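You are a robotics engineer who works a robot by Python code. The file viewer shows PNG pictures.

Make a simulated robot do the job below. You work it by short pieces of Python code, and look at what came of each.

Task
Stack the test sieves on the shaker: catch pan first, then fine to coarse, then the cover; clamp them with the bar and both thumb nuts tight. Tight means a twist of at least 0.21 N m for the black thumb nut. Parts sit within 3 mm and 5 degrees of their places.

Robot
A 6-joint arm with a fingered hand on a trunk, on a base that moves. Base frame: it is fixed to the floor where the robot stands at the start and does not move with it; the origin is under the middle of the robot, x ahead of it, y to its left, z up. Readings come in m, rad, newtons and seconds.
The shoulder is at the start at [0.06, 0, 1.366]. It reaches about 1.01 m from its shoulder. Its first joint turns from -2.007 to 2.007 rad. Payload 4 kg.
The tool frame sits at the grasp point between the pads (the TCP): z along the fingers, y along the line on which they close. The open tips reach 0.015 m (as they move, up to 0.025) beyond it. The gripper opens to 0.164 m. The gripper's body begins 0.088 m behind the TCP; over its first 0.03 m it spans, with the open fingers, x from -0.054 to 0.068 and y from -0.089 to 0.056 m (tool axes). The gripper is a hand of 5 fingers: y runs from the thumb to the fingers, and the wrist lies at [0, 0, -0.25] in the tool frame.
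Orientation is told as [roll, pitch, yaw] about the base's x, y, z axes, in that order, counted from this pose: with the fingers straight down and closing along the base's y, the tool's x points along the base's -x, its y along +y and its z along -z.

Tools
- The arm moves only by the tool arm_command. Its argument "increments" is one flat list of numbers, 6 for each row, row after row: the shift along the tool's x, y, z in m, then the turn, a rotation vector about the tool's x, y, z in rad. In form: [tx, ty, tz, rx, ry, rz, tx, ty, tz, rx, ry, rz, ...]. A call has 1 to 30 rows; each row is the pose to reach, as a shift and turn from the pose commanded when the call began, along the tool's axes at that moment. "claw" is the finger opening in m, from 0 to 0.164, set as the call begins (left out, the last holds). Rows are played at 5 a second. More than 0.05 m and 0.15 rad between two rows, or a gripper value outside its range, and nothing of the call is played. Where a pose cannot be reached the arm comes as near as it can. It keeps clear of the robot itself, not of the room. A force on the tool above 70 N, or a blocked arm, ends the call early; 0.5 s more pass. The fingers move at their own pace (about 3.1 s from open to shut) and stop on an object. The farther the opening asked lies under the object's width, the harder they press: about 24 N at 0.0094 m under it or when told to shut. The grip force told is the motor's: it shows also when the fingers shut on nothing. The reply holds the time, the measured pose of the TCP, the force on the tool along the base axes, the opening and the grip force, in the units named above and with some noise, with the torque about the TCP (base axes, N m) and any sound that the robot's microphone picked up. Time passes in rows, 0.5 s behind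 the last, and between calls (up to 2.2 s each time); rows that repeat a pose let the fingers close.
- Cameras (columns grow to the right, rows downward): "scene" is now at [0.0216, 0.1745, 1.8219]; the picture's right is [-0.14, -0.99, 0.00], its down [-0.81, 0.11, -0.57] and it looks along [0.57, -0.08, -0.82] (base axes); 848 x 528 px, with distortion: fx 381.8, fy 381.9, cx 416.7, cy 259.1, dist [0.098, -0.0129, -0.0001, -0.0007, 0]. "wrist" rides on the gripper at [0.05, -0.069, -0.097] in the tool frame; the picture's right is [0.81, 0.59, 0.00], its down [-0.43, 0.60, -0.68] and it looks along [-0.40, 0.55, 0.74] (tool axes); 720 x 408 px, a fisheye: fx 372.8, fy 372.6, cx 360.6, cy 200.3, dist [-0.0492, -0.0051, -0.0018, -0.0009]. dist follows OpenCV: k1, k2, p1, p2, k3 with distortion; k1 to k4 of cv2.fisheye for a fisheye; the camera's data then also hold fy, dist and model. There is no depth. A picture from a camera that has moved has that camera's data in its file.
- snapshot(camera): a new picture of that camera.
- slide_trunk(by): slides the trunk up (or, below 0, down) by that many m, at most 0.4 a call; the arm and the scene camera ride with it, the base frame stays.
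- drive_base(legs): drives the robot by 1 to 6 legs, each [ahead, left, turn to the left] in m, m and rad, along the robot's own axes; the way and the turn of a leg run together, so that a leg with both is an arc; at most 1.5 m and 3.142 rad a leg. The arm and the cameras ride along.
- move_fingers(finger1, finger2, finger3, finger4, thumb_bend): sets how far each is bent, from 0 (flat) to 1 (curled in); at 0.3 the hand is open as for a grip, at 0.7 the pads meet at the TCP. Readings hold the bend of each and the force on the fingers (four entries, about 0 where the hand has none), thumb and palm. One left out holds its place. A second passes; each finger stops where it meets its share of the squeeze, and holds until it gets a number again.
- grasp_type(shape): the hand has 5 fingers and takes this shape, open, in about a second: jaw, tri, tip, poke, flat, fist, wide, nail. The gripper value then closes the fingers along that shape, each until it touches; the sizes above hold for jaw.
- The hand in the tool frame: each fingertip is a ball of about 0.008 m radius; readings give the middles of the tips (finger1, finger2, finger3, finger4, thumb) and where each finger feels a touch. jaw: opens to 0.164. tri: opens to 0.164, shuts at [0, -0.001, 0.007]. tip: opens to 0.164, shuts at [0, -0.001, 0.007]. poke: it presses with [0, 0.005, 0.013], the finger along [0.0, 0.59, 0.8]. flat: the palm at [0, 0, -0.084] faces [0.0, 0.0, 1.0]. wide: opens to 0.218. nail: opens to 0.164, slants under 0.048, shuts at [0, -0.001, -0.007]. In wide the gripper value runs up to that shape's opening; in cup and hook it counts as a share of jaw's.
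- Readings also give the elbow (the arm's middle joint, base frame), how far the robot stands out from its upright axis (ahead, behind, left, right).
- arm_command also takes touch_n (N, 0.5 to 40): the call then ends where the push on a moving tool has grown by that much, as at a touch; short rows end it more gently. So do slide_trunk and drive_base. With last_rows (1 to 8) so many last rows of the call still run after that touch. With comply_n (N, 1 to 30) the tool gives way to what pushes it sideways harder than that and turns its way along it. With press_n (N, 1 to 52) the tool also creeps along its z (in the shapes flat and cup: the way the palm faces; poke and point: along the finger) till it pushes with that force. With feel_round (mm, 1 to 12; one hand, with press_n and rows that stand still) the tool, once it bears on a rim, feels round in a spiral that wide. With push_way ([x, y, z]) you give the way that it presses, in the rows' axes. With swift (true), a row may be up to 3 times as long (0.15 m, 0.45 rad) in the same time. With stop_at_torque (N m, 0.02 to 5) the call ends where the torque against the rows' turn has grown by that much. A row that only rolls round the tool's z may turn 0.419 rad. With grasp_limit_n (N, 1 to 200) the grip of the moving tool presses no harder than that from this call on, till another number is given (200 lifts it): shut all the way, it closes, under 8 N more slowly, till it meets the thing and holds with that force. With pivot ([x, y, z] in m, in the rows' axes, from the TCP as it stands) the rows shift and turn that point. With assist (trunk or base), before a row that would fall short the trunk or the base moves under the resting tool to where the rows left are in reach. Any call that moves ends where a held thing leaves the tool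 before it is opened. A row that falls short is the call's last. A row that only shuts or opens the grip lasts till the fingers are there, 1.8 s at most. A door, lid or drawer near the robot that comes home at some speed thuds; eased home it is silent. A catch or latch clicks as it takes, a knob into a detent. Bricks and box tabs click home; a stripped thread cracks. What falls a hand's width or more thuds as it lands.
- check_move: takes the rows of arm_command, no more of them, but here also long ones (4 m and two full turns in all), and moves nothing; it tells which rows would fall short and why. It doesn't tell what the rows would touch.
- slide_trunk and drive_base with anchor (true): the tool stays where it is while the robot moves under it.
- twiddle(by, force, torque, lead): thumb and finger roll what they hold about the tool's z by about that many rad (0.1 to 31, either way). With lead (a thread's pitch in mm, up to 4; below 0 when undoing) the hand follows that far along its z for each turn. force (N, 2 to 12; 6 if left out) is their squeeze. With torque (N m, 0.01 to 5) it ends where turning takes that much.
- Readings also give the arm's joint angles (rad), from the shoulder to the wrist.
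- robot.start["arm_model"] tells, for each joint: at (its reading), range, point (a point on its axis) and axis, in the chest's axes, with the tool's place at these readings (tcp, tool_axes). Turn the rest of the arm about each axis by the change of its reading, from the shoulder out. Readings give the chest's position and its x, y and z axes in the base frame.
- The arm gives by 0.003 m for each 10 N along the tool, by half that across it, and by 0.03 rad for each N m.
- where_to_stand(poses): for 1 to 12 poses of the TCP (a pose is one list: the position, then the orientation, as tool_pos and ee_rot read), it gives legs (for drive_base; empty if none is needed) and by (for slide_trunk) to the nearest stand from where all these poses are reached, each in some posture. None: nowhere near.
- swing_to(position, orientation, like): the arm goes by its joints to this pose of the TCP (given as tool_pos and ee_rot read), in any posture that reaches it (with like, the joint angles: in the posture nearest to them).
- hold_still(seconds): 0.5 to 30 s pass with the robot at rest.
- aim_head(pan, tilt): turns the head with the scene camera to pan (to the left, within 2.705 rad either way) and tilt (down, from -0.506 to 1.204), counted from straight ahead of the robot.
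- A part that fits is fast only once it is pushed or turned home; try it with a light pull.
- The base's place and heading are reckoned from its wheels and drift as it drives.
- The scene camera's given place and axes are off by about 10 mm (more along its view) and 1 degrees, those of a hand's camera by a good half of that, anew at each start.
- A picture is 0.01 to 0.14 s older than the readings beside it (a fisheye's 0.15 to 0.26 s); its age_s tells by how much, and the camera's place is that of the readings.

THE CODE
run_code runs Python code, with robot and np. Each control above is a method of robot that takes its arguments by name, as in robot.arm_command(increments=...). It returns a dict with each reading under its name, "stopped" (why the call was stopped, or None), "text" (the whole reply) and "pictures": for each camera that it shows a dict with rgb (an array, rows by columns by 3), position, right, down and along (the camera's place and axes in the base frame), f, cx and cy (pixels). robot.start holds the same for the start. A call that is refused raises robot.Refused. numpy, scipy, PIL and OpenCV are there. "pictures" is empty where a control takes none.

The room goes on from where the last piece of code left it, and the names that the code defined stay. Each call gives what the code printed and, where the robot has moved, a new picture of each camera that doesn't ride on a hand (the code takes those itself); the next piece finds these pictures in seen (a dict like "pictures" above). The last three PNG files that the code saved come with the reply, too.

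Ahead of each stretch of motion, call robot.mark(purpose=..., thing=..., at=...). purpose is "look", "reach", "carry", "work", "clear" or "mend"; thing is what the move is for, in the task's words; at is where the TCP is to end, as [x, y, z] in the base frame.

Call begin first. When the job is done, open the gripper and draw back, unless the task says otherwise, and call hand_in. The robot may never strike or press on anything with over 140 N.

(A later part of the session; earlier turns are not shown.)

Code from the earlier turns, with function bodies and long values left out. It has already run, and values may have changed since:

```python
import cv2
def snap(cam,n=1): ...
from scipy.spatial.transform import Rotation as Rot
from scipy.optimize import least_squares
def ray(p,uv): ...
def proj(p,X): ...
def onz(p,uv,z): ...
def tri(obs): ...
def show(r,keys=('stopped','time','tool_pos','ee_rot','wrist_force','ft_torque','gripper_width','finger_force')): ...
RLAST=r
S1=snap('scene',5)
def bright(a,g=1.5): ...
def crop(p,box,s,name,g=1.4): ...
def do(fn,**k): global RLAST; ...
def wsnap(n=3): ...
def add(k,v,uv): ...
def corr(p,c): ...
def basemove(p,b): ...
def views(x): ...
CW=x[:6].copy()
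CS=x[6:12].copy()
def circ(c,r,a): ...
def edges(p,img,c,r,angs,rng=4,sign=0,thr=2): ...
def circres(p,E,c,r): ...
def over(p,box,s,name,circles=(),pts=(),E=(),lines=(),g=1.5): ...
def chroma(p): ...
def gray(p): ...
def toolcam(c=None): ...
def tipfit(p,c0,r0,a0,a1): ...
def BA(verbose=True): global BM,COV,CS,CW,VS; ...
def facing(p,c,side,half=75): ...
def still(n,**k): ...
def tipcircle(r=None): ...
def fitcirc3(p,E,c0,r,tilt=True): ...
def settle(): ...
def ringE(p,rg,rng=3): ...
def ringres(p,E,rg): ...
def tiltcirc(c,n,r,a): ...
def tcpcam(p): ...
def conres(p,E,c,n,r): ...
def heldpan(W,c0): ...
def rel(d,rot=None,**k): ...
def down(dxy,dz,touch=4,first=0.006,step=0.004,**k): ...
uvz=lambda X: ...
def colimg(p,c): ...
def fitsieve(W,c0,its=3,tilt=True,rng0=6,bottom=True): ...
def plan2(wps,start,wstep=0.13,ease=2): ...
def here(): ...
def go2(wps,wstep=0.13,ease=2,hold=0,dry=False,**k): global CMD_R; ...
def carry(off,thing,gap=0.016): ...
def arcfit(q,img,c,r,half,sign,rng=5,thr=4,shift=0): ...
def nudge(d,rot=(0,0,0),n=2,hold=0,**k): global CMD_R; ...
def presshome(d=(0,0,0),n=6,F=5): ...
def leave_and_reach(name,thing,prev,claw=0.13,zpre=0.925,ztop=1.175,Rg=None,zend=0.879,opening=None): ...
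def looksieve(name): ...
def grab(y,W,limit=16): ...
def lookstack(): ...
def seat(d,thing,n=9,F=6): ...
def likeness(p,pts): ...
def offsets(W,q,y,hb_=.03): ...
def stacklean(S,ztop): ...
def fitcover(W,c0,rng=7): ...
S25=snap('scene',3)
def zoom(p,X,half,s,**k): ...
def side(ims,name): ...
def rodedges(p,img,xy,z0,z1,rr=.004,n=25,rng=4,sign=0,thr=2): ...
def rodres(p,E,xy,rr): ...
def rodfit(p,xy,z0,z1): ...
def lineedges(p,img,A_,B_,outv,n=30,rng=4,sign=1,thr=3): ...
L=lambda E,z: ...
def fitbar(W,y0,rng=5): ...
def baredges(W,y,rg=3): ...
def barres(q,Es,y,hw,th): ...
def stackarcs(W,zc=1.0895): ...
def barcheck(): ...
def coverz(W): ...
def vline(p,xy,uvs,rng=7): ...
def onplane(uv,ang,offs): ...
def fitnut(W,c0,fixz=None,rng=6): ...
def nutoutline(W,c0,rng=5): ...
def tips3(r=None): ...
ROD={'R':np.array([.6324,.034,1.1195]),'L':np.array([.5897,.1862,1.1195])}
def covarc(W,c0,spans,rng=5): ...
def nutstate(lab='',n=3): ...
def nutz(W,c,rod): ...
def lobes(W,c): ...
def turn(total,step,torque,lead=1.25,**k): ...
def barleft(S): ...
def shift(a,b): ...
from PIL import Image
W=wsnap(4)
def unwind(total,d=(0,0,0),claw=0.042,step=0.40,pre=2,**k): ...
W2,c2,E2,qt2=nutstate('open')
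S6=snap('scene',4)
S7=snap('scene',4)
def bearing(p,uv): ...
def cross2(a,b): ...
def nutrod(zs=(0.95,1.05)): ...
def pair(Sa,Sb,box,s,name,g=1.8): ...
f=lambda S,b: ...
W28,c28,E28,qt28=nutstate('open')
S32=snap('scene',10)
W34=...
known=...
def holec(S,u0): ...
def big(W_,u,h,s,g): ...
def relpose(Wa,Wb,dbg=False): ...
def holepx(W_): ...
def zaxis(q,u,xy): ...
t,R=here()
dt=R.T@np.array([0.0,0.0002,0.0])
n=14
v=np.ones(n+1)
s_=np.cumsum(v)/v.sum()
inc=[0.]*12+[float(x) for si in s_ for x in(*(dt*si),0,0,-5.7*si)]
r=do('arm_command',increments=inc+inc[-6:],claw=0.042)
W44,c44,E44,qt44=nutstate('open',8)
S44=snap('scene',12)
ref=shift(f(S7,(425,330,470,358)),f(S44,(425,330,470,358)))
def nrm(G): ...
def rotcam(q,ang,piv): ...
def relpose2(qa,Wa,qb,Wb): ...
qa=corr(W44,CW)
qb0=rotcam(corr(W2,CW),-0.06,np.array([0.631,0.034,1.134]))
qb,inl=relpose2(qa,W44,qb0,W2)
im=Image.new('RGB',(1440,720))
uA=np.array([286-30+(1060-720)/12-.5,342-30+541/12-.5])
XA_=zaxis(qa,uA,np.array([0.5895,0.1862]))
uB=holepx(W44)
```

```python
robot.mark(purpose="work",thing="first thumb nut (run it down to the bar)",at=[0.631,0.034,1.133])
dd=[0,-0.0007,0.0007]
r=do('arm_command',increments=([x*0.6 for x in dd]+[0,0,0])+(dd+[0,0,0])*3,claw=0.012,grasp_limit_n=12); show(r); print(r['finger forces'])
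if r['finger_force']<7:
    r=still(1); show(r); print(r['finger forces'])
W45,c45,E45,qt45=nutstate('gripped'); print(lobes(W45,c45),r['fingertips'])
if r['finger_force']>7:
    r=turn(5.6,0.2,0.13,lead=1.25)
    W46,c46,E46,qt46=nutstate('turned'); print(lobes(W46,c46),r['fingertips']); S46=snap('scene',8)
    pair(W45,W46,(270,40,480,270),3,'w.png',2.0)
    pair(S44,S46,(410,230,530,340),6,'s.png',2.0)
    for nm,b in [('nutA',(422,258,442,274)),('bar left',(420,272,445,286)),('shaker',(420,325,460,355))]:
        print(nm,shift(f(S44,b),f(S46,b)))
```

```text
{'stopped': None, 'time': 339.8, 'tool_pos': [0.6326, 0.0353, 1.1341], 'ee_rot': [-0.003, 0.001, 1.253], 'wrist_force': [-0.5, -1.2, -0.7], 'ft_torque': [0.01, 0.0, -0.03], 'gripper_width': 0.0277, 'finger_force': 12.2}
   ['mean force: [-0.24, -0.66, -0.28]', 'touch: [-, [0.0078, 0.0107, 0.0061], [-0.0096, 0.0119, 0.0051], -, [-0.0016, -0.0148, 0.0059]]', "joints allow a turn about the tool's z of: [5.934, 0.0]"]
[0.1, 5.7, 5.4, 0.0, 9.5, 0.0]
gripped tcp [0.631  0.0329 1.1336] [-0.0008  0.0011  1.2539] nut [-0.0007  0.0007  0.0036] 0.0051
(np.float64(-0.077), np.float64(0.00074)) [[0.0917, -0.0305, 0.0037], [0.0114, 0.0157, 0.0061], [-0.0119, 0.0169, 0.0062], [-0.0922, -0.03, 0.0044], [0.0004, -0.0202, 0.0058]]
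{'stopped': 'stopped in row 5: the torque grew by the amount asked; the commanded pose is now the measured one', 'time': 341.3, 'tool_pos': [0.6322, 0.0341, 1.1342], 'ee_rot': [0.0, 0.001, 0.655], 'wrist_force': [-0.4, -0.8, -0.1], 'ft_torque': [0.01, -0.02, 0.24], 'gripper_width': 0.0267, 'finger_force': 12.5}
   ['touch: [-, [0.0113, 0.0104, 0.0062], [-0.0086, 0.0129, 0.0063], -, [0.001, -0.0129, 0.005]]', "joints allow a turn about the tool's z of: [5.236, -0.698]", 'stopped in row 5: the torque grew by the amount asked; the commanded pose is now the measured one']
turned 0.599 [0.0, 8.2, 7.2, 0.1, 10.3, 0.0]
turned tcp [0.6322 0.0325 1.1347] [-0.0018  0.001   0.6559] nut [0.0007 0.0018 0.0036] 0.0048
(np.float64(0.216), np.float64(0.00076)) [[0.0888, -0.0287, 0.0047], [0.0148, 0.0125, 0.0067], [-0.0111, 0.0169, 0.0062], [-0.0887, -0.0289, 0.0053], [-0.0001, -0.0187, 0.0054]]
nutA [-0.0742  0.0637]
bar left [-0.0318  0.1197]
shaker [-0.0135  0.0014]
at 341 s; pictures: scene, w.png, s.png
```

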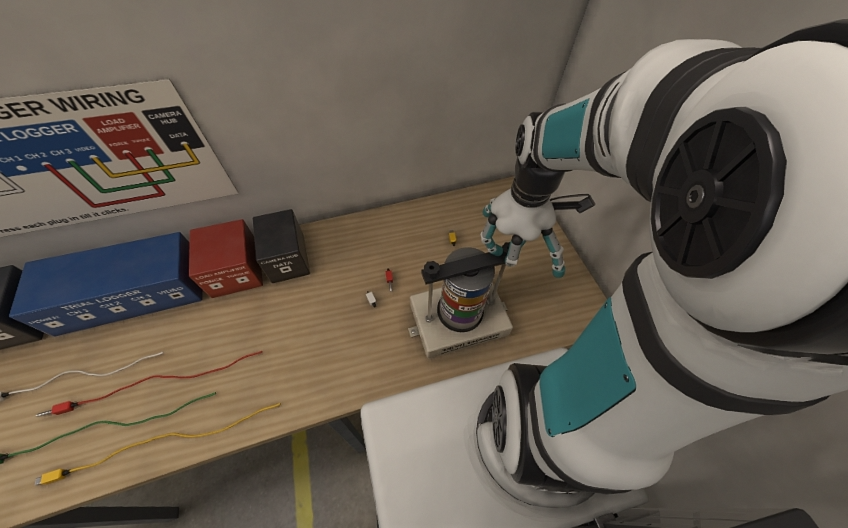

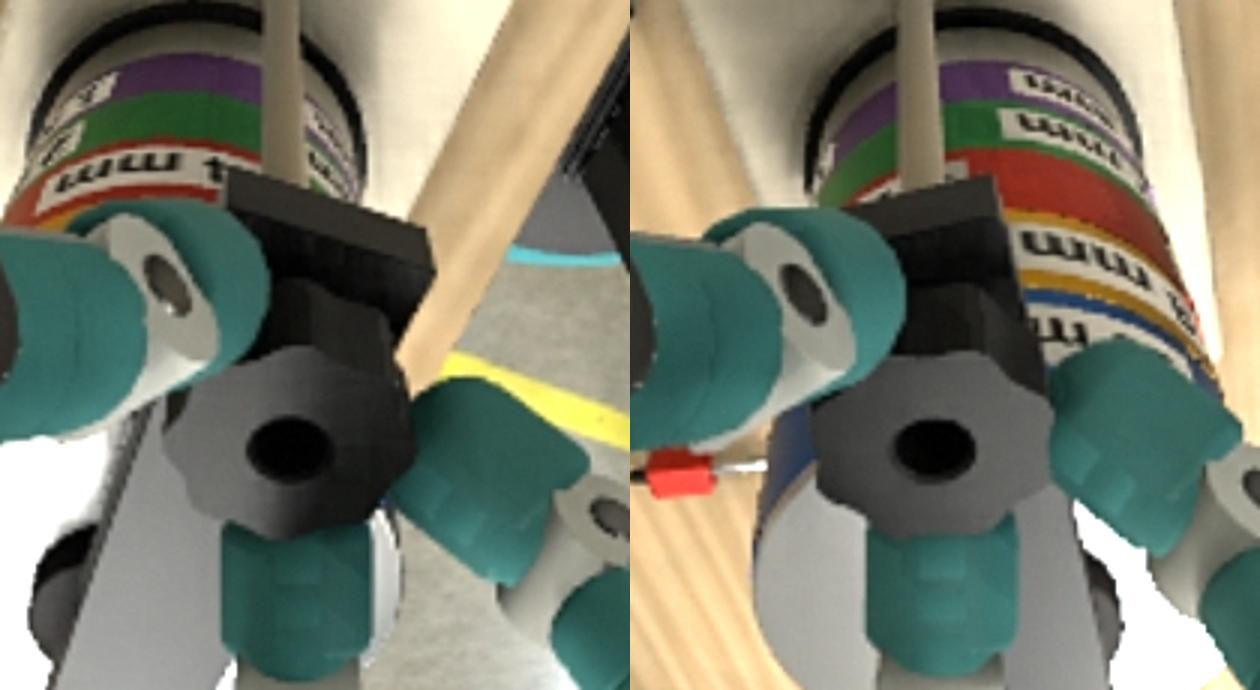

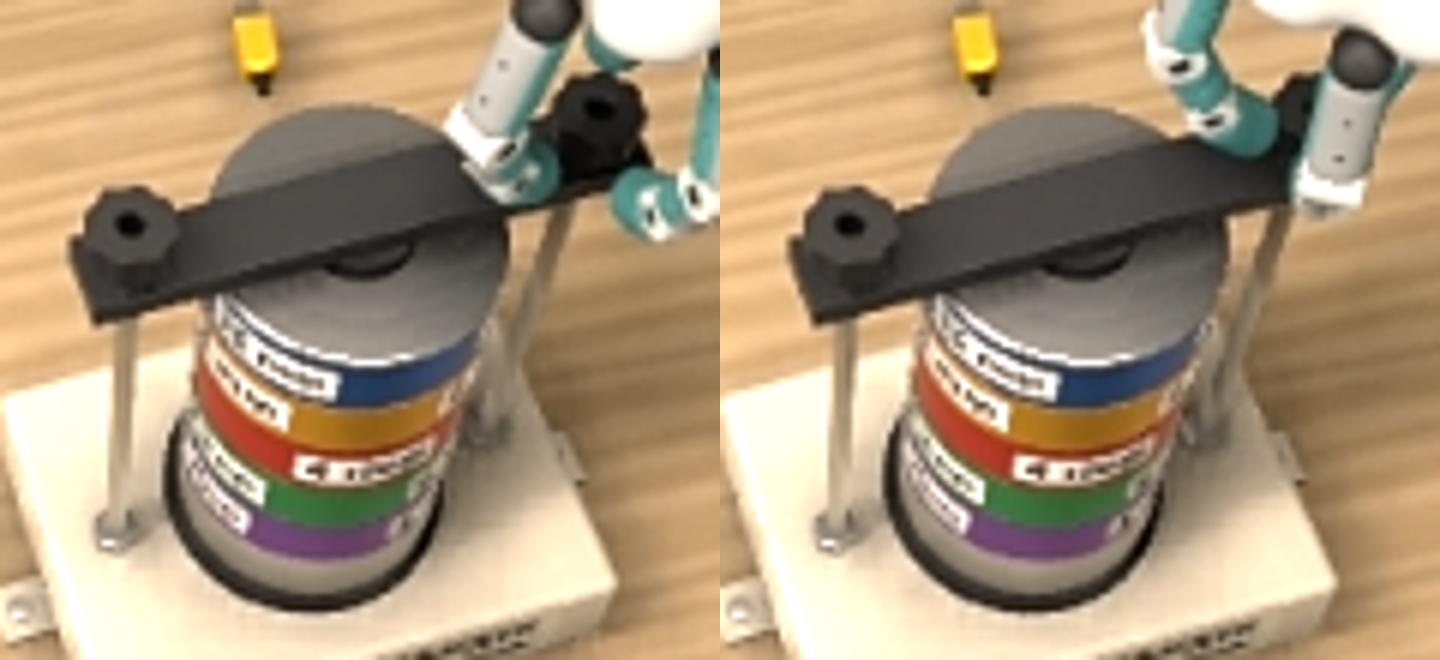

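```python
robot.mark(purpose="work",thing="first thumb nut (tighten on the right rod)",at=[0.632,0.034,1.134])
j0=RLAST['joint angles'][6]
a=np.r_[0,0.01,0.03+0.025*np.arange(20)]
r=do('arm_command',increments=[float(x) for ai in a for x in (0,0,0,0,0,ai)],claw=0.010,grasp_limit_n=20,stop_at_torque=0.11); show(r)
print('turned',r['joint angles'][6]-j0,r['finger forces'],r['fingertips'])
W47,c47,E47,qt47=nutstate('tight'); print(lobes(W47,c47)); S47=snap('scene',8)
pair(W46,W47,(270,40,480,270),3,'w.png',2.0)
for nm,b in [('nutA',(422,258,442,274)),('bar left',(420,272,445,286)),('shaker',(420,325,460,355))]:
    print(nm,shift(f(S44,b),f(S47,b)))
```

```text
{'stopped': 'stopped in row 4: the torque grew by the amount asked; the commanded pose is now the measured one', 'time': 342.7, 'tool_pos': [0.6323, 0.0336, 1.134], 'ee_rot': [-0.001, 0.005, 0.645], 'wrist_force': [-1.5, -3.0, -0.1], 'ft_torque': [0.0, 0.0, 0.38], 'gripper_width': 0.0271, 'finger_force': 19.6}
   ['touch: [-, [0.0092, 0.011, 0.0071], [-0.008, 0.0131, 0.0062], -, [0.0006, -0.0132, 0.0044]]', "joints allow a turn about the tool's z of: [5.236, -0.698]", 'stopped in row 4: the torque grew by the amount asked; the commanded pose is now the measured one']
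turned 0.01399999999999979 [0.0, 15.6, 12.6, 0.0, 17.6, 0.0] [[0.0888, -0.0287, 0.0047], [0.0139, 0.0121, 0.0064], [-0.0104, 0.0183, 0.0059], [-0.0887, -0.0289, 0.0053], [-0.0006, -0.0182, 0.0042]]
tight tcp [0.6325 0.0315 1.1345] [-0.0017  0.0055  0.6477] nut [0.0001 0.0023 0.0036] 0.0048
(np.float64(0.206), np.float64(0.00056))
nutA [-0.2171 -0.0165]
bar left [-0.2308  0.0076]
shaker [-0.0723 -0.0452]
at 343 s; pictures: scene, w.png
```

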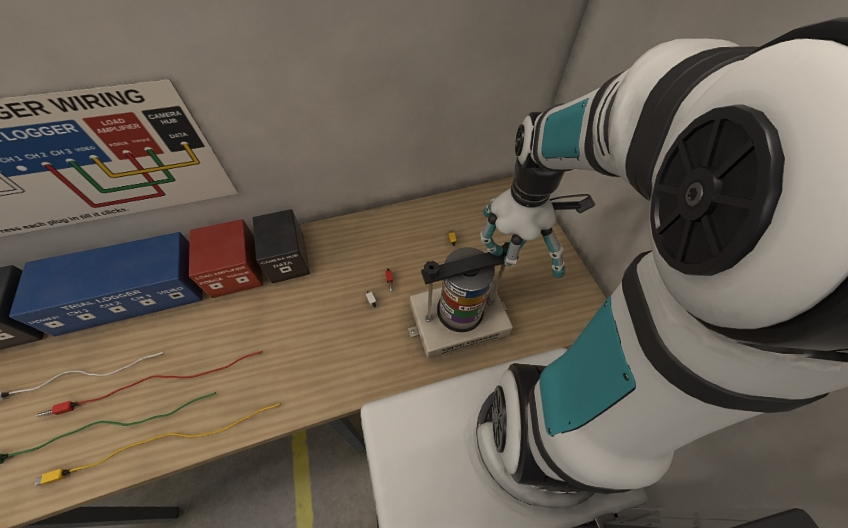

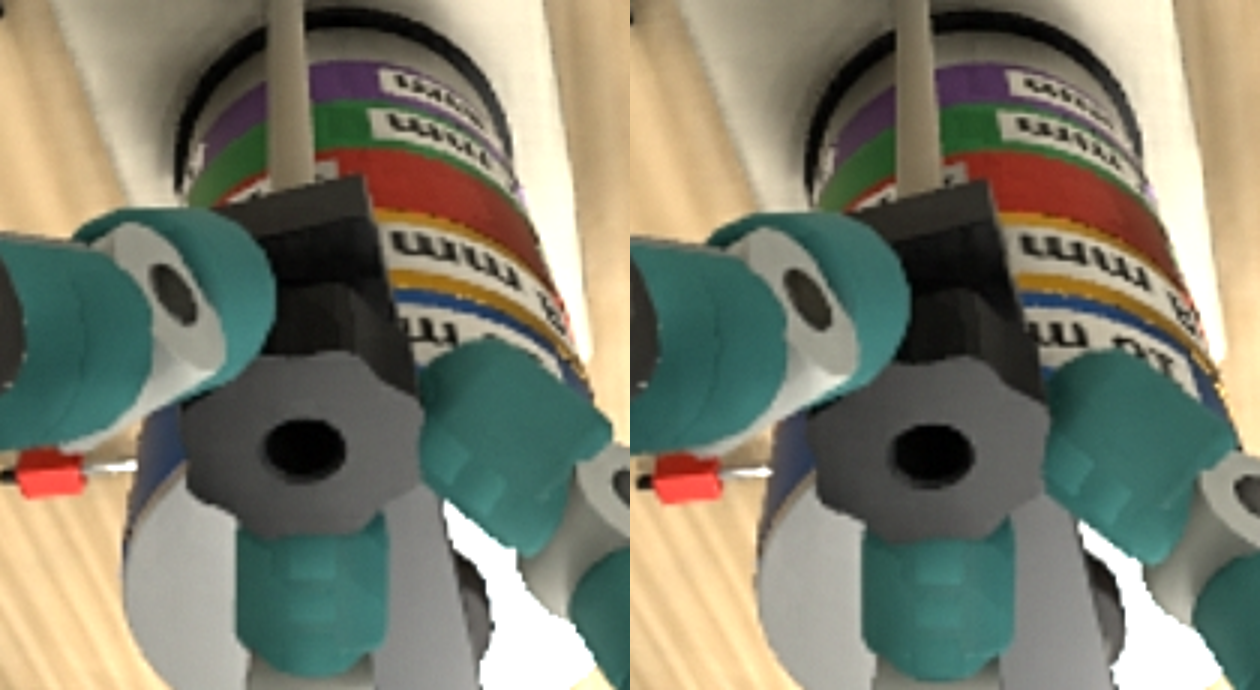

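```python
robot.mark(purpose="work",thing="first thumb nut (light backward twist to check that it is seated)",at=[0.632,0.034,1.134])
def absnut(W_,c_): 
    return round(lobes(W_,c_)[0]+W_['st']['joint angles'][6],3)
print('abs',absnut(W45,c45),absnut(W46,c46),absnut(W47,c47))
j0=RLAST['joint angles'][6]
a=-0.025*np.arange(1,15)
r=do('arm_command',increments=[float(x) for ai in a for x in (0,0,0,0,0,ai)],stop_at_torque=0.48); show(r)
print('turned',r['joint angles'][6]-j0,r['finger forces'],r['fingertips'])
W48,c48,E48,qt48=nutstate('back'); print(lobes(W48,c48),absnut(W48,c48))
pair(W47,W48,(270,40,480,270),3,'w.png',2.0)
```

```text
abs -2.992 -2.1 -2.096
{'stopped': None, 'time': 346.0, 'tool_pos': [0.6304, 0.032, 1.1338], 'ee_rot': [-0.002, 0.001, 0.981], 'wrist_force': [-0.6, -7.8, 0.1], 'ft_torque': [-0.02, 0.0, -0.06], 'gripper_width': 0.0269, 'finger_force': 19.6}
   ['touch: [-, [0.0051, 0.0132, 0.0051], [-0.0113, 0.0119, 0.0057], -, [0.0003, -0.0127, 0.0052]]', "joints allow a turn about the tool's z of: [5.585, -0.349]"]
turned -0.33699999999999974 [0.1, 11.8, 14.3, 0.0, 14.0, 0.1] [[0.0888, -0.0287, 0.0047], [0.0083, 0.0168, 0.0054], [-0.0155, 0.0165, 0.0054], [-0.0887, -0.0289, 0.0053], [-0.0006, -0.0182, 0.0042]]
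back tcp [0.6315 0.0311 1.1337] [-0.0011  0.0024  0.9805] nut [-0.002   0.0024  0.0036] 0.0047
(np.float64(-0.263), np.float64(0.0005)) -2.902
at 346 s; pictures: scene, w.png
```

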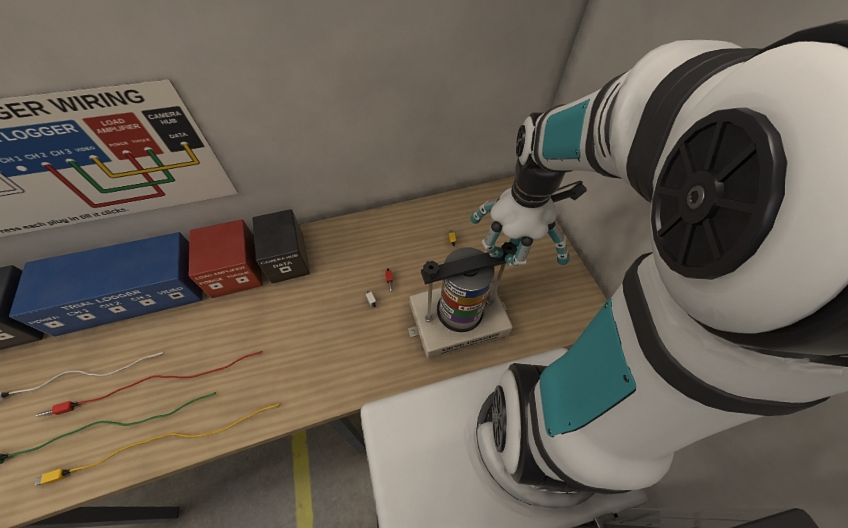

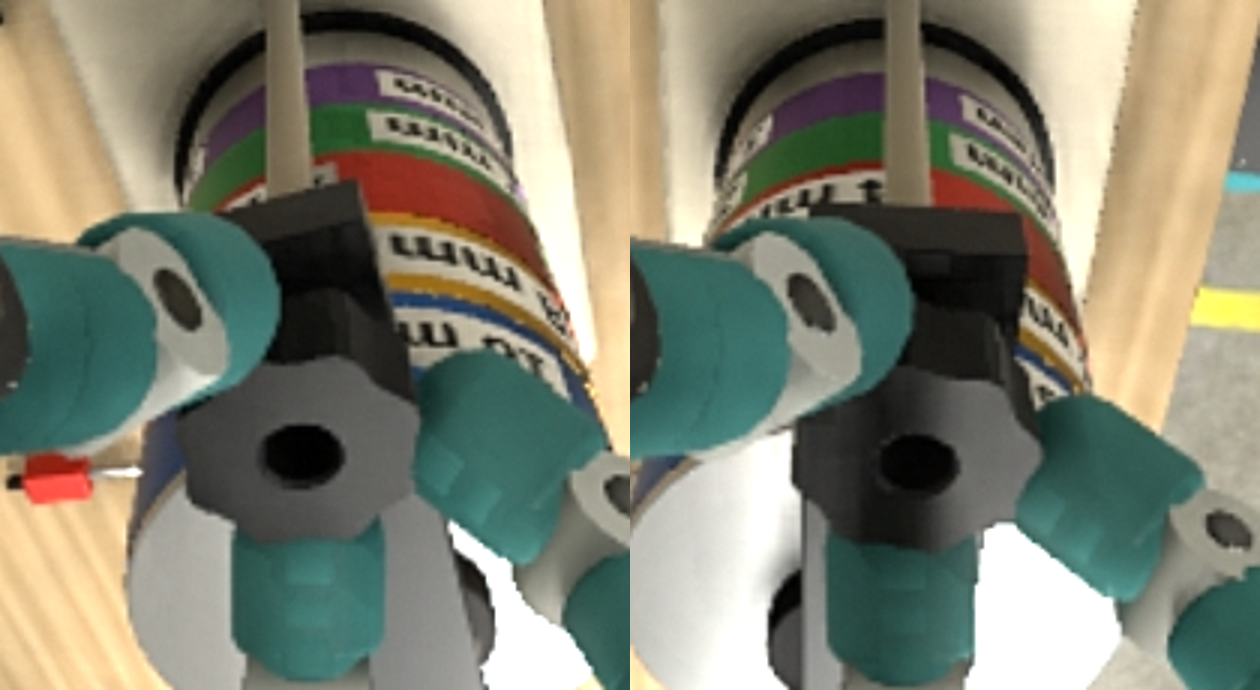

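```python
j0=RLAST['joint angles'][6]; t,R=here(); dt=R.T@np.array([0,-0.0014,0])
a=-0.02*np.arange(1,12)
r=do('arm_command',increments=[float(x) for i,ai in enumerate(a) for x in (*(dt*min(1,(i+1)/2)),0,0,ai)],stop_at_torque=0.10); show(r)
print('turned',r['joint angles'][6]-j0,r['finger forces'],r['fingertips'])
W49,c49,E49,qt49=nutstate('back'); print(lobes(W49,c49),absnut(W49,c49))
pair(W48,W49,(270,40,480,270),3,'w.png',2.0)
```

```text
{'stopped': None, 'time': 348.4, 'tool_pos': [0.6319, 0.0325, 1.135], 'ee_rot': [0.001, 0.008, 1.202], 'wrist_force': [-1.1, 1.3, -0.1], 'ft_torque': [0.0, -0.04, -0.06], 'gripper_width': 0.0266, 'finger_force': 13.6}
   ['touch: [-, [0.0062, 0.0125, 0.0056], [-0.0093, 0.0131, 0.0059], -, [-0.0005, -0.0117, 0.006]]', "joints allow a turn about the tool's z of: [5.76, 0.0]"]
turned -0.22200000000000042 [0.1, 10.3, 11.9, 0.1, 6.6, 0.0] [[0.0882, -0.0286, 0.0066], [0.01, 0.0169, 0.0059], [-0.0126, 0.0165, 0.0059], [-0.0886, -0.0296, 0.0061], [-0.0004, -0.0179, 0.0057]]
back tcp [0.6337 0.0318 1.135 ] [0.0021 0.008  1.2025] nut [-0.0019  0.0021  0.0036] 0.0051
(np.float64(-0.344), np.float64(0.00056)) -3.205
at 348 s; pictures: scene, w.png
```

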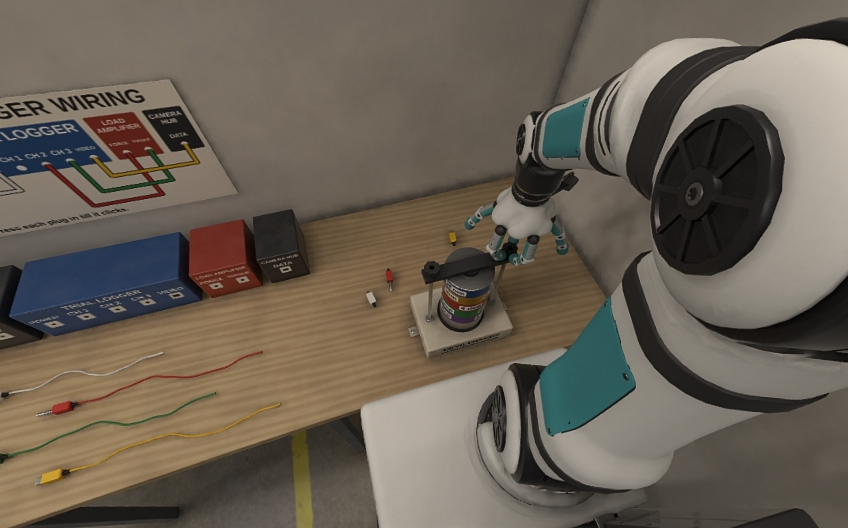

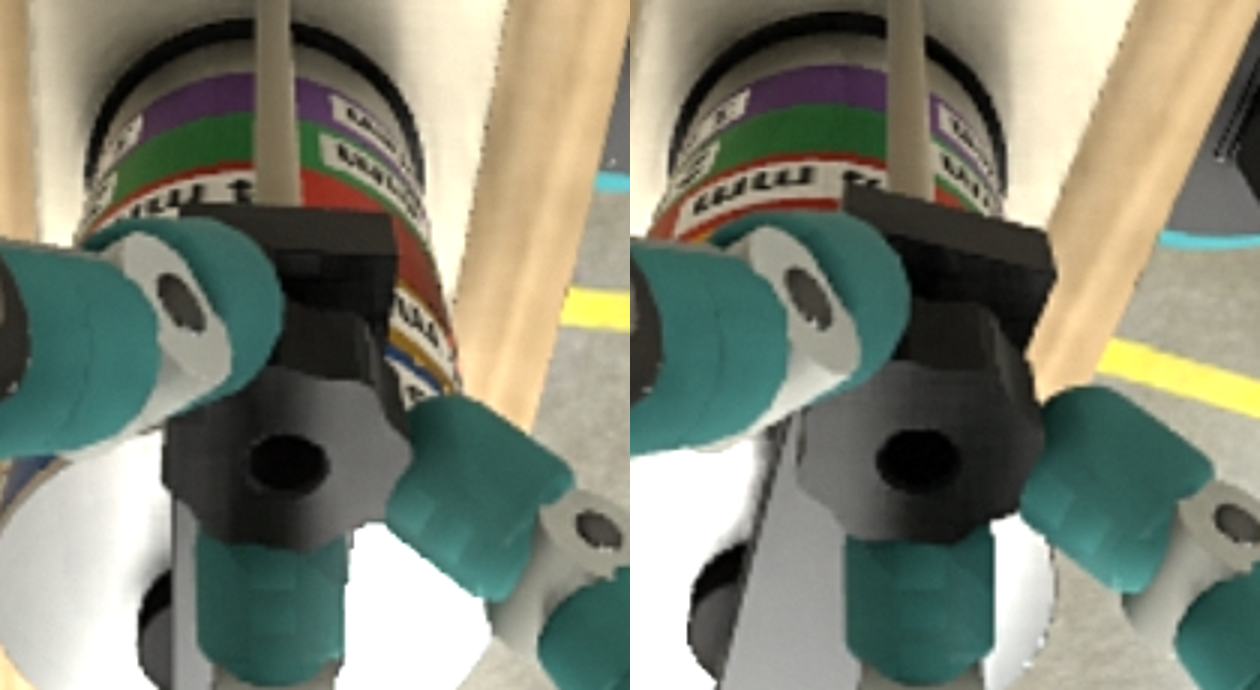

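```python
L_=[(k,v) for k,v in globals().items() if isinstance(v,dict) and 'rgb' in v and v['rgb'].shape[0]==528 and k[0]=='S']
for k,v in L_: print(k,v.get('r',{}).get('taken') or v.get('taken'),np.round(v['position'],4),end=' | ')
print()
print(S44['r'])
```

```text
S0 None [0.0216 0.1745 1.8219] | S1 None [0.1747 0.1997 1.7284] | S2 None [0.1742 0.2004 1.7283] | S3 None [0.1756 0.1991 1.7285] | S4 None [0.1743 0.2003 1.7284] | S5 None [0.1741 0.2005 1.7283] | S6 None [0.1754 0.2003 1.7284] | S8 None [0.1764 0.2028 1.7281] | S_ None [0.2148 0.2116 1.7283] | S12 None [0.2145 0.212  1.7283] | S14 None [0.2142 0.2118 1.7283] | S16 None [0.2145 0.212  1.7283] | S18 None [0.2147 0.2119 1.7283] | S20 None [0.1745 0.2025 1.7281] | S25 None [0.1742 0.2008 1.7283] | S27 None [0.216  0.2128 1.7282] | S29 None [0.1741 0.2007 1.7283] | S31 None [0.2143 0.2104 1.7284] | S32 None [0.2149 0.2114 1.7283] | S38 None [0.1739 0.2003 1.7284] | S39 None [0.1739 0.2005 1.7283] | S41 None [0.1742 0.2004 1.7283] | S33 None [0.1742 0.2004 1.7283] | S43 None [0.1737 0.2008 1.7283] | S None [0.1741 0.2005 1.7283] | S7 None [0.2163 0.2114 1.7284] | S11 None [0.2145 0.212  1.7283] | S13 None [0.2143 0.212  1.7283] | S15 None [0.2143 0.2118 1.7283] | S21 None [0.2149 0.2118 1.7283] | S22 None [0.2153 0.2119 1.7283] | S23 None [0.2149 0.2118 1.7282] | S24 None [0.2147 0.2114 1.7283] | S26 None [0.2154 0.2123 1.7283] | S28 None [0.2148 0.2114 1.7283] | S30 None [0.2145 0.2108 1.7284] | S34 None [0.2148 0.2116 1.7283] | S44 None [0.2148 0.2114 1.7283] | S46 None [0.2148 0.2112 1.7284] | S47 None [0.2144 0.2107 1.7284] | 
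{'stopped': None, 'text': 'taken', 'taken': ''}
at 348 s; pictures: none, as the robot has not moved
```

```python
ks=['S1','S3','S8','S20','S25','S29','S38','S39','S33','S41','S43','S6']
im=Image.new('RGB',(1440,1080))
from PIL import ImageDraw
for i,k in enumerate(ks):
    t_=Image.fromarray(bright(globals()[k]['rgb'],1.8)).crop((410,205,530,295)).resize((480,270*4//3),Image.BICUBIC) if False else Image.fromarray(bright(globals()[k]['rgb'],1.8)).crop((410,215,530,282)).resize((480,268),Image.BICUBIC)
    ImageDraw.Draw(t_).text((4,4),k,fill=(255,0,0)); im.paste(t_,(480*(i%3),270*(i//3)))
im.save('s.png')
```

```text
at 348 s; pictures: s.png
```

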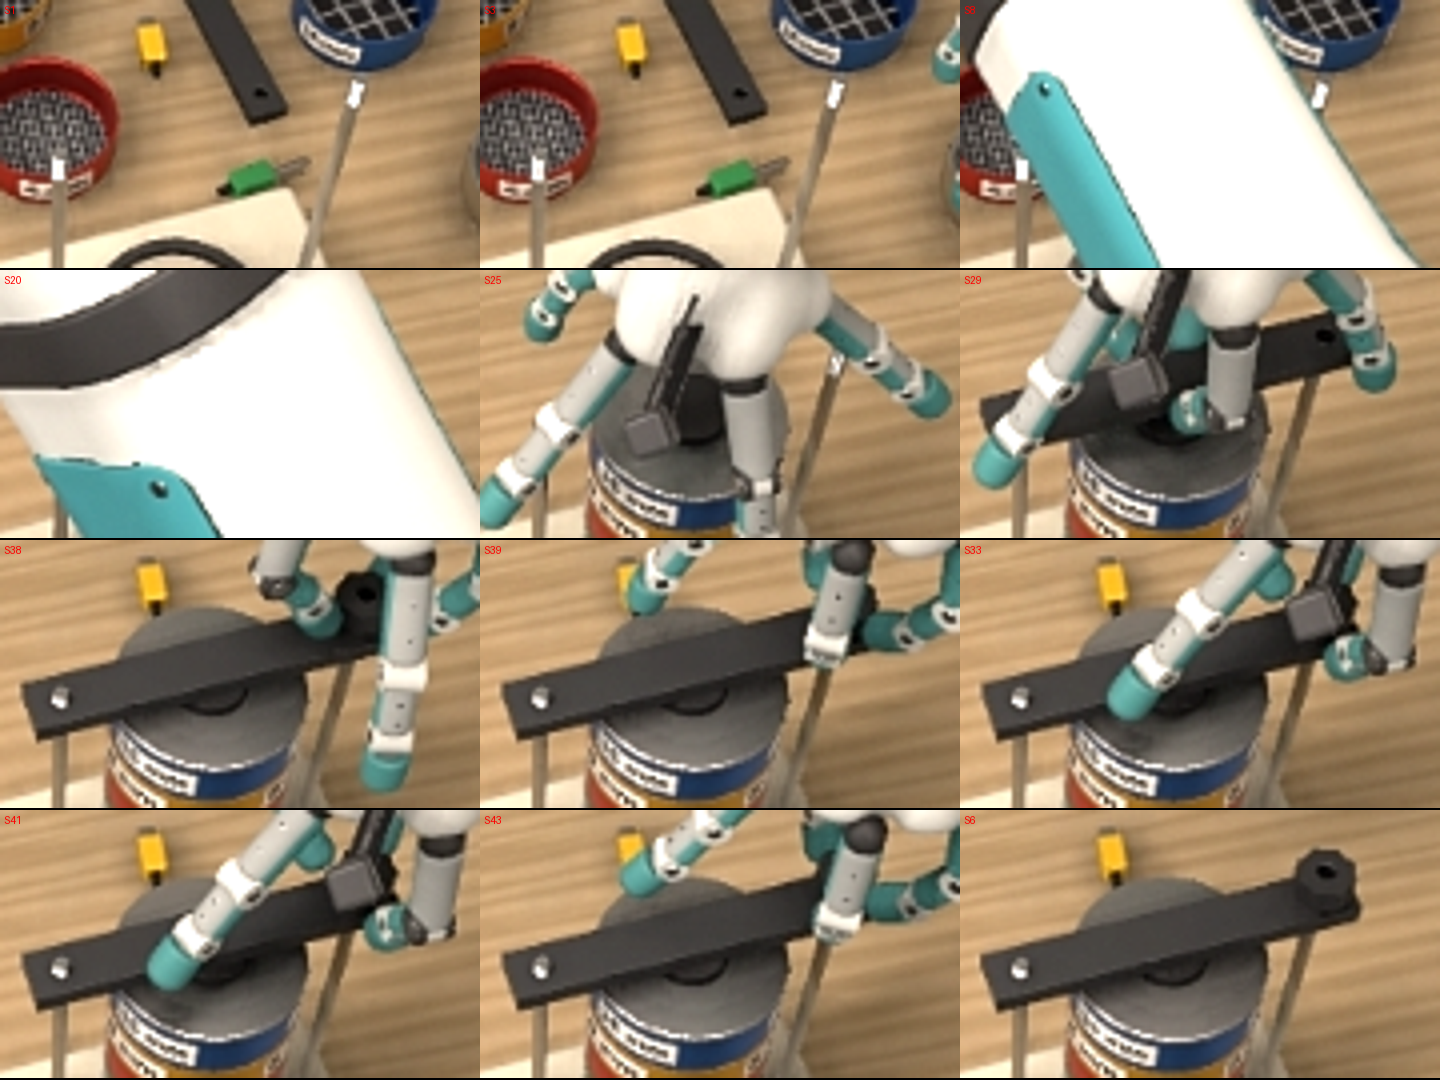

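```python
im=Image.new('RGB',(1440,960))
def tile(S_,u,g=1.0): return big(S_,u,10,24,g)
for i,(S_,u) in enumerate([(S1,(425,256)),(S6,(425,256)),(S7,(432,270)),(S1,(500,235)),(S25,(500,235)),(S6,(500,235))]):
    im.paste(tile(S_,u,1.3),(480*(i%3),480*(i//3)))
im.save('s.png')
print('S1->S6',shift(f(S1,(420,322,470,342)),f(S6,(420,322,470,342))),shift(f(S1,(440,215,456,236)),f(S6,(440,215,456,236))),'S25->S6',shift(f(S25,(420,322,470,342)),f(S6,(420,322,470,342))))
for nm,S_,X in [('L6',S6,ROD['L']),('L7',S7,ROD['L']),('R6',S6,ROD['R']),('R7',S7,ROD['R'])]:
    q_=corr(S_,CS); print(nm,proj(q_,X),proj(q_,X+[0,0,.01])-proj(q_,X))
print('B hole S6',holec(S6,(501,230)))
print(np.round(gray(S1)[231:244,495:504]).astype(int)); print(np.round(gray(S1)[250:262,420:429]).astype(int))
```

```text
S1->S6 [0.425  0.0586] [0.1356 0.0106] S25->S6 [0.4837 0.0203]
L6 [425.4536 254.1472] [ 0.0706 -2.8277]
L7 [431.9443 272.1266] [ 0.1488 -2.7025]
R6 [500.7678 235.085 ] [ 0.9206 -2.9704]
R7 [509.3468 252.0396] [ 1.0433 -2.8623]
B hole S6 [500.9664 230.0996]
[[ 17  22  30  41  28  28  28  28  28]
 [ 59  52  40  30  24  24  22  22  28]
 [ 72  71  71  68  71  75  68  64  63]
 [ 67  65  61  59  64  68  69  66  65]
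 [ 70  70  65 120  82  66  63  72  72]
 [ 78  75  73 177 154 162  73  75  74]
 [ 82  77  87 185 204 122  63  73  72]
 [ 78  68 100 152 211  75  63  74  71]
 [ 76  72 144 182 198  65  71  75  74]
 [ 79  93 180 216 145  59  76  79  79]
 [ 81  70  91 147  93  78  83  83  83]
 [ 86  69  62  62  65  89  88  87  87]
 [ 79  68  63  59  82  92  90  86  85]]
[[ 67  49  55  43  60  60  51  41  73]
 [ 67  46  62  31  69  51  54  42  84]
 [ 51  48  74  59  78  78  74  30  42]
 [ 54  47  61  71  73  75  68  38  51]
 [ 46  47  55 119  83  67  57  43  40]
 [ 32  37  46 175 151 151  76  58  31]
 [ 68  61  48 187 140 137  54  53  28]
 [ 36  52  48 192 140 149  57  57  44]
 [ 49  51  53 181 139 144  61  40  38]
 [ 36  36  55 176 154 155  75  39  68]
 [ 50  46  52  72  76  75  67  94  89]
 [137 128 117  70  63  64  67  53  38]]
at 348 s; pictures: s.png
```

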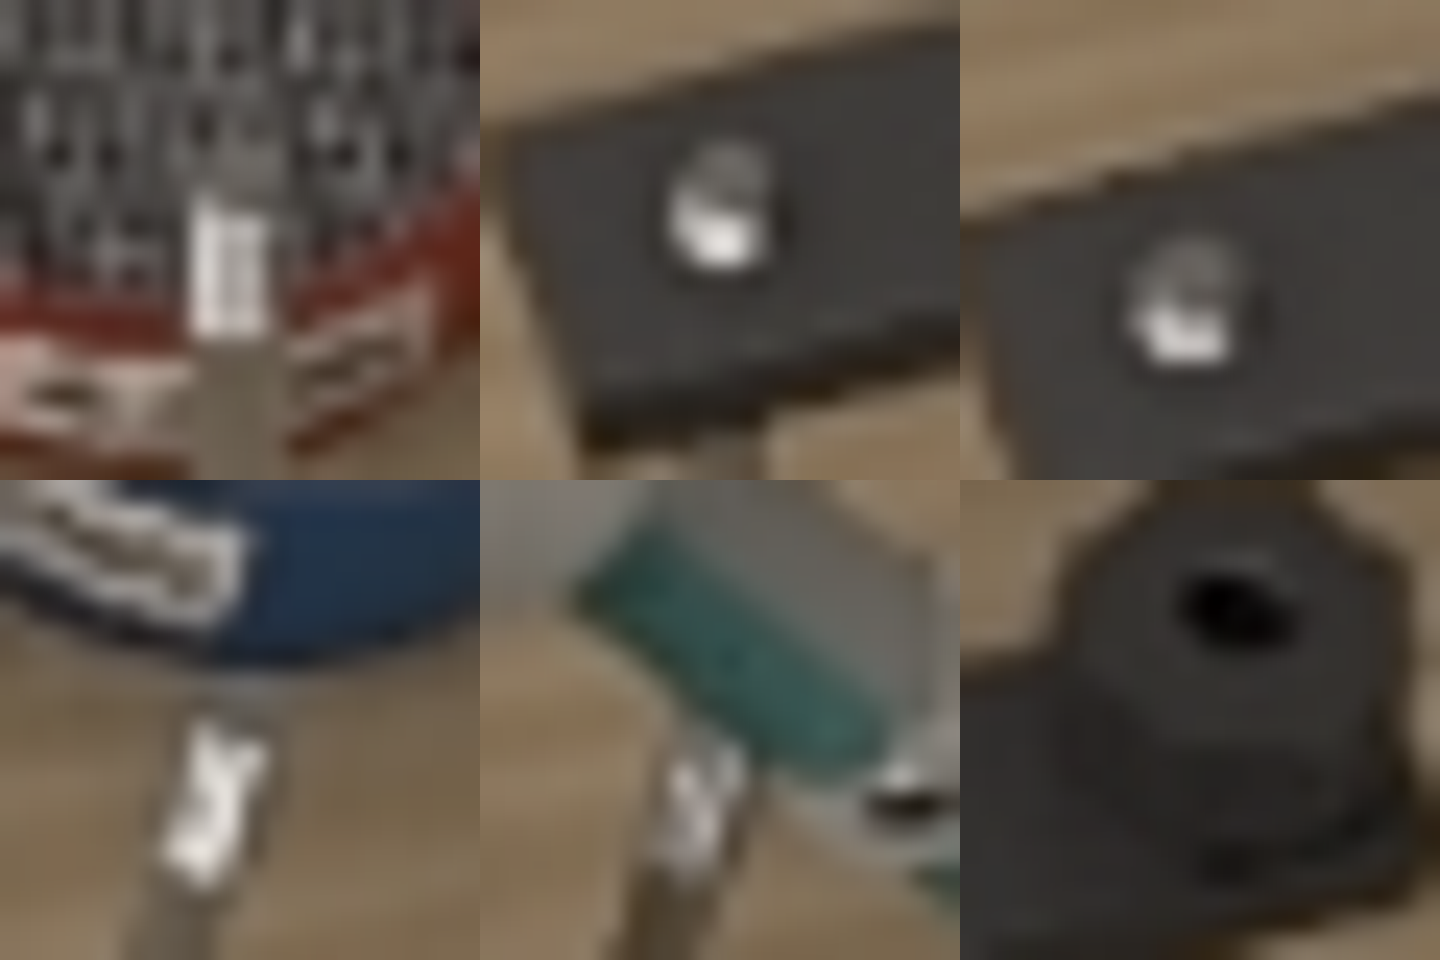

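```python
def tl(W_,box,s,g): return Image.fromarray(np.clip(255*(W_['rgb']/255.)**(1/g),0,255).astype(np.uint8)).crop(box).resize(((box[2]-box[0])*s,(box[3]-box[1])*s),Image.BICUBIC)
box=(335,85,435,175)
im=Image.new('RGB',(1400,1260))
for i,W_ in enumerate([W,W34,W2,W44]): im.paste(tl(W_,box,7,2.0),(700*(i%2),630*(i//2)))
im.save('w.png')
```

```text
at 348 s; pictures: w.png
```

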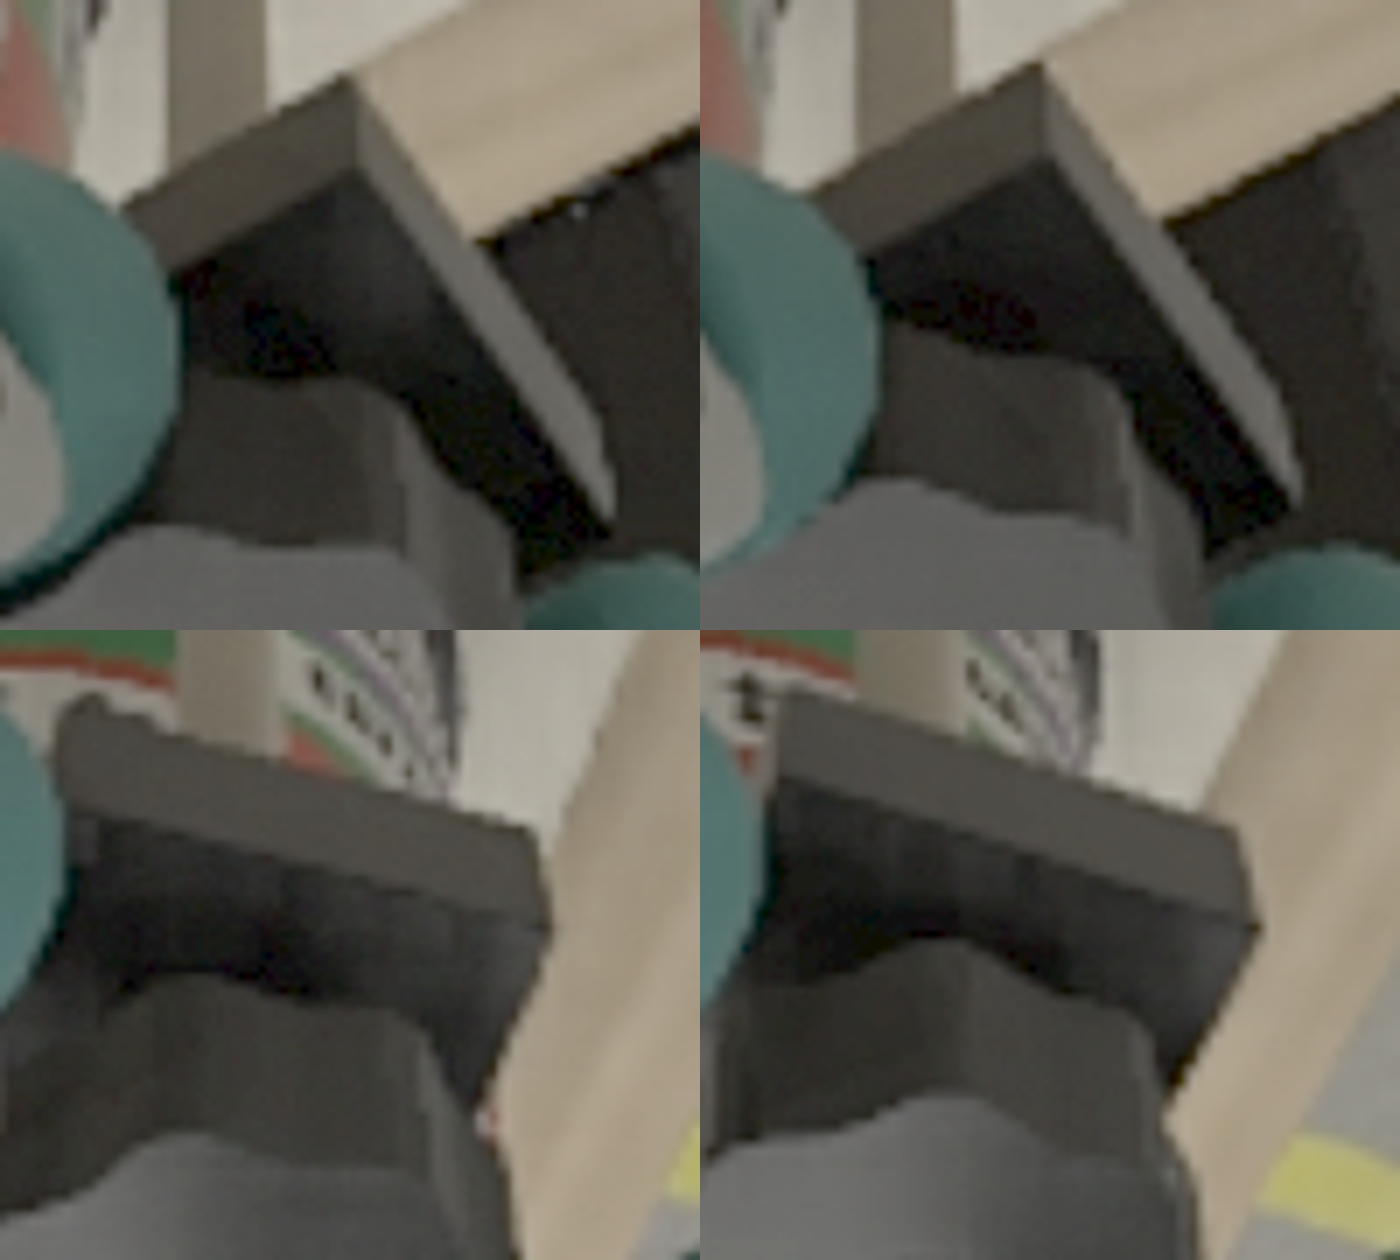

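```python
def px(x,y,i): return np.array([335+(x-700*(i%2))/7-.5,85+(y-630*(i//2))/7-.5])
cor={0:dict(ft=px(358,168,0),fb=px(352,72,0),nt=px(616,530,0),nb=px(597,425,0)),
     1:dict(ft=px(1050,152,1),fb=px(1041,60,1),nt=px(1303,508,1),nb=px(1283,403,1)),
     2:dict(ft=px(55,788,2),nt=px(555,929,2),nb=px(530,830,2)),
     3:dict(ft=px(776,770,3),fb=px(783,686,3),nt=px(1263,929,3),nb=px(1238,831,3))}
piv=np.array([0.631,0.034,1.134])
q34=rotcam(corr(W34,CW),0.054,np.array(tcpcam(W34)[0]))   # undo the picture's lag
qW,_=relpose2(q34,W34,corr(W,CW),W)
q44=corr(W44,CW); q2,_=relpose2(q44,W44,rotcam(corr(W2,CW),-0.03,piv),W2)
for nm in('ft','nt','nb'):
    Xa,ea=tri([(qW,cor[0][nm]),(q2,cor[2][nm])]); Xb,eb=tri([(q34,cor[1][nm]),(q44,cor[3][nm])]); print(nm,uvz(Xa),uvz(Xb),'d mm',((uvz(Xb)-uvz(Xa))*1e3).round(2),ea,eb)
Xa,ea=tri([(qW,holepx(W)),(q2,holepx(W2))]); Xb,eb=tri([(q34,holepx(W34)),(q44,holepx(W44))]); print('nut',uvz(Xa),uvz(Xb),((uvz(Xb)-uvz(Xa))*1e3).round(2),ea,eb)
```

```text
n 217 inl 191 med 0.14 [-0.      0.0003  0.0009 -0.002   0.0001 -0.0003]
n 65 inl 32 med 0.64 [-0.0012  0.0016  0.0009 -0.0008 -0.0014  0.002 ]
ft [ 0.6313 -0.1538  1.1115] [ 0.6313 -0.1537  1.1105] d mm [-0.03  0.07 -0.94] [array([-0.1,  0.4]), array([-0.1, -0.4])] [array([-0.3,  0.9]), array([-0.3, -0.9])]
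nt [ 0.6043 -0.1541  1.1131] [ 0.6042 -0.1541  1.1114] d mm [-0.13  0.01 -1.69] [array([-0.3,  1. ]), array([-0.3, -1.1])] [array([-0.2,  0.9]), array([-0.3, -0.9])]
nb [ 0.6048 -0.1546  1.1033] [ 0.6046 -0.1544  1.1013] d mm [-0.27  0.16 -1.98] [array([-0.3,  0.9]), array([-0.3, -0.9])] [array([-0.3,  0.9]), array([-0.3, -1. ])]
nut [ 0.6166 -0.1357  1.1333] [ 0.6166 -0.1355  1.1302] [ 0.04  0.14 -3.17] [array([-0.2,  0.6]), array([-0.2, -0.6])] [array([-0.1,  0.4]), array([-0.1, -0.4])]
at 348 s; pictures: none, as the robot has not moved
```

```python
robot.mark(purpose="work",thing="first thumb nut (tighten on the right rod)",at=[0.632,0.033,1.134])
def tighten(total,step,thr,d=(0,0,0),**k):
    j0=RLAST['joint angles'][6]; t,R=here(); dt=R.T@np.array(d); n=min(30,int(round(abs(total)/step))); a=np.sign(total)*step*np.arange(1,n+1)
    r=do('arm_command',increments=[float(x) for i,ai in enumerate(a) for x in (*(dt*min(1,(i+1)/3)+[0,0,1.25e-3*ai/6.283]),0,0,ai)],stop_at_torque=thr,**k)
    W_=wsnap(4); c_,rh,E,qt=nutoutline(W_,np.array([-0.001,0.002,0.0036]),7); lo=lobes(W_,c_)
    print('stop' if r['stopped'] else 'ran ','t',r['time'],'hand',round(r['joint angles'][6]-j0,3),'j7',r['joint angles'][6],'Tz',r['ft_torque'][2],'F',r['wrist_force'],'tcp',r['tool_pos'],'nut',c_[:2],'lobes',lo[0],'abs',round(lo[0]+r['joint angles'][6],3),'ff',[r['finger forces'][i] for i in(1,2,4)])
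    ex=[x for x in r['text'].split('\n') if x.split(':')[0] not in known and not x.startswith('stopped')]
    if ex: print(ex)
    return r,W_
r,W50=tighten(1.2,0.05,0.18,d=(0,0.0004,0))
S50=snap('scene',8)
for nm,b in [('nutA',(422,258,442,274)),('bar left',(420,272,445,286)),('shaker',(420,325,460,355))]:
    print(nm,shift(f(S44,b),f(S50,b)))
pair(W49,W50,(270,40,480,270),3,'w.png',2.0)
```

```text
stop t 351.4 hand 0.557 j7 -2.304 Tz 0.17 F [-0.9, 0.3, 1.5] tcp [0.6303, 0.0328, 1.1334] nut [-0.0002  0.0027] lobes 0.22 abs -2.084 ff [17.2, 12.5, 13.7]
nutA [ 0.0892 -0.0636]
bar left [0.1711 0.0228]
shaker [ 0.0211 -0.0329]
at 351 s; pictures: scene, w.png
```

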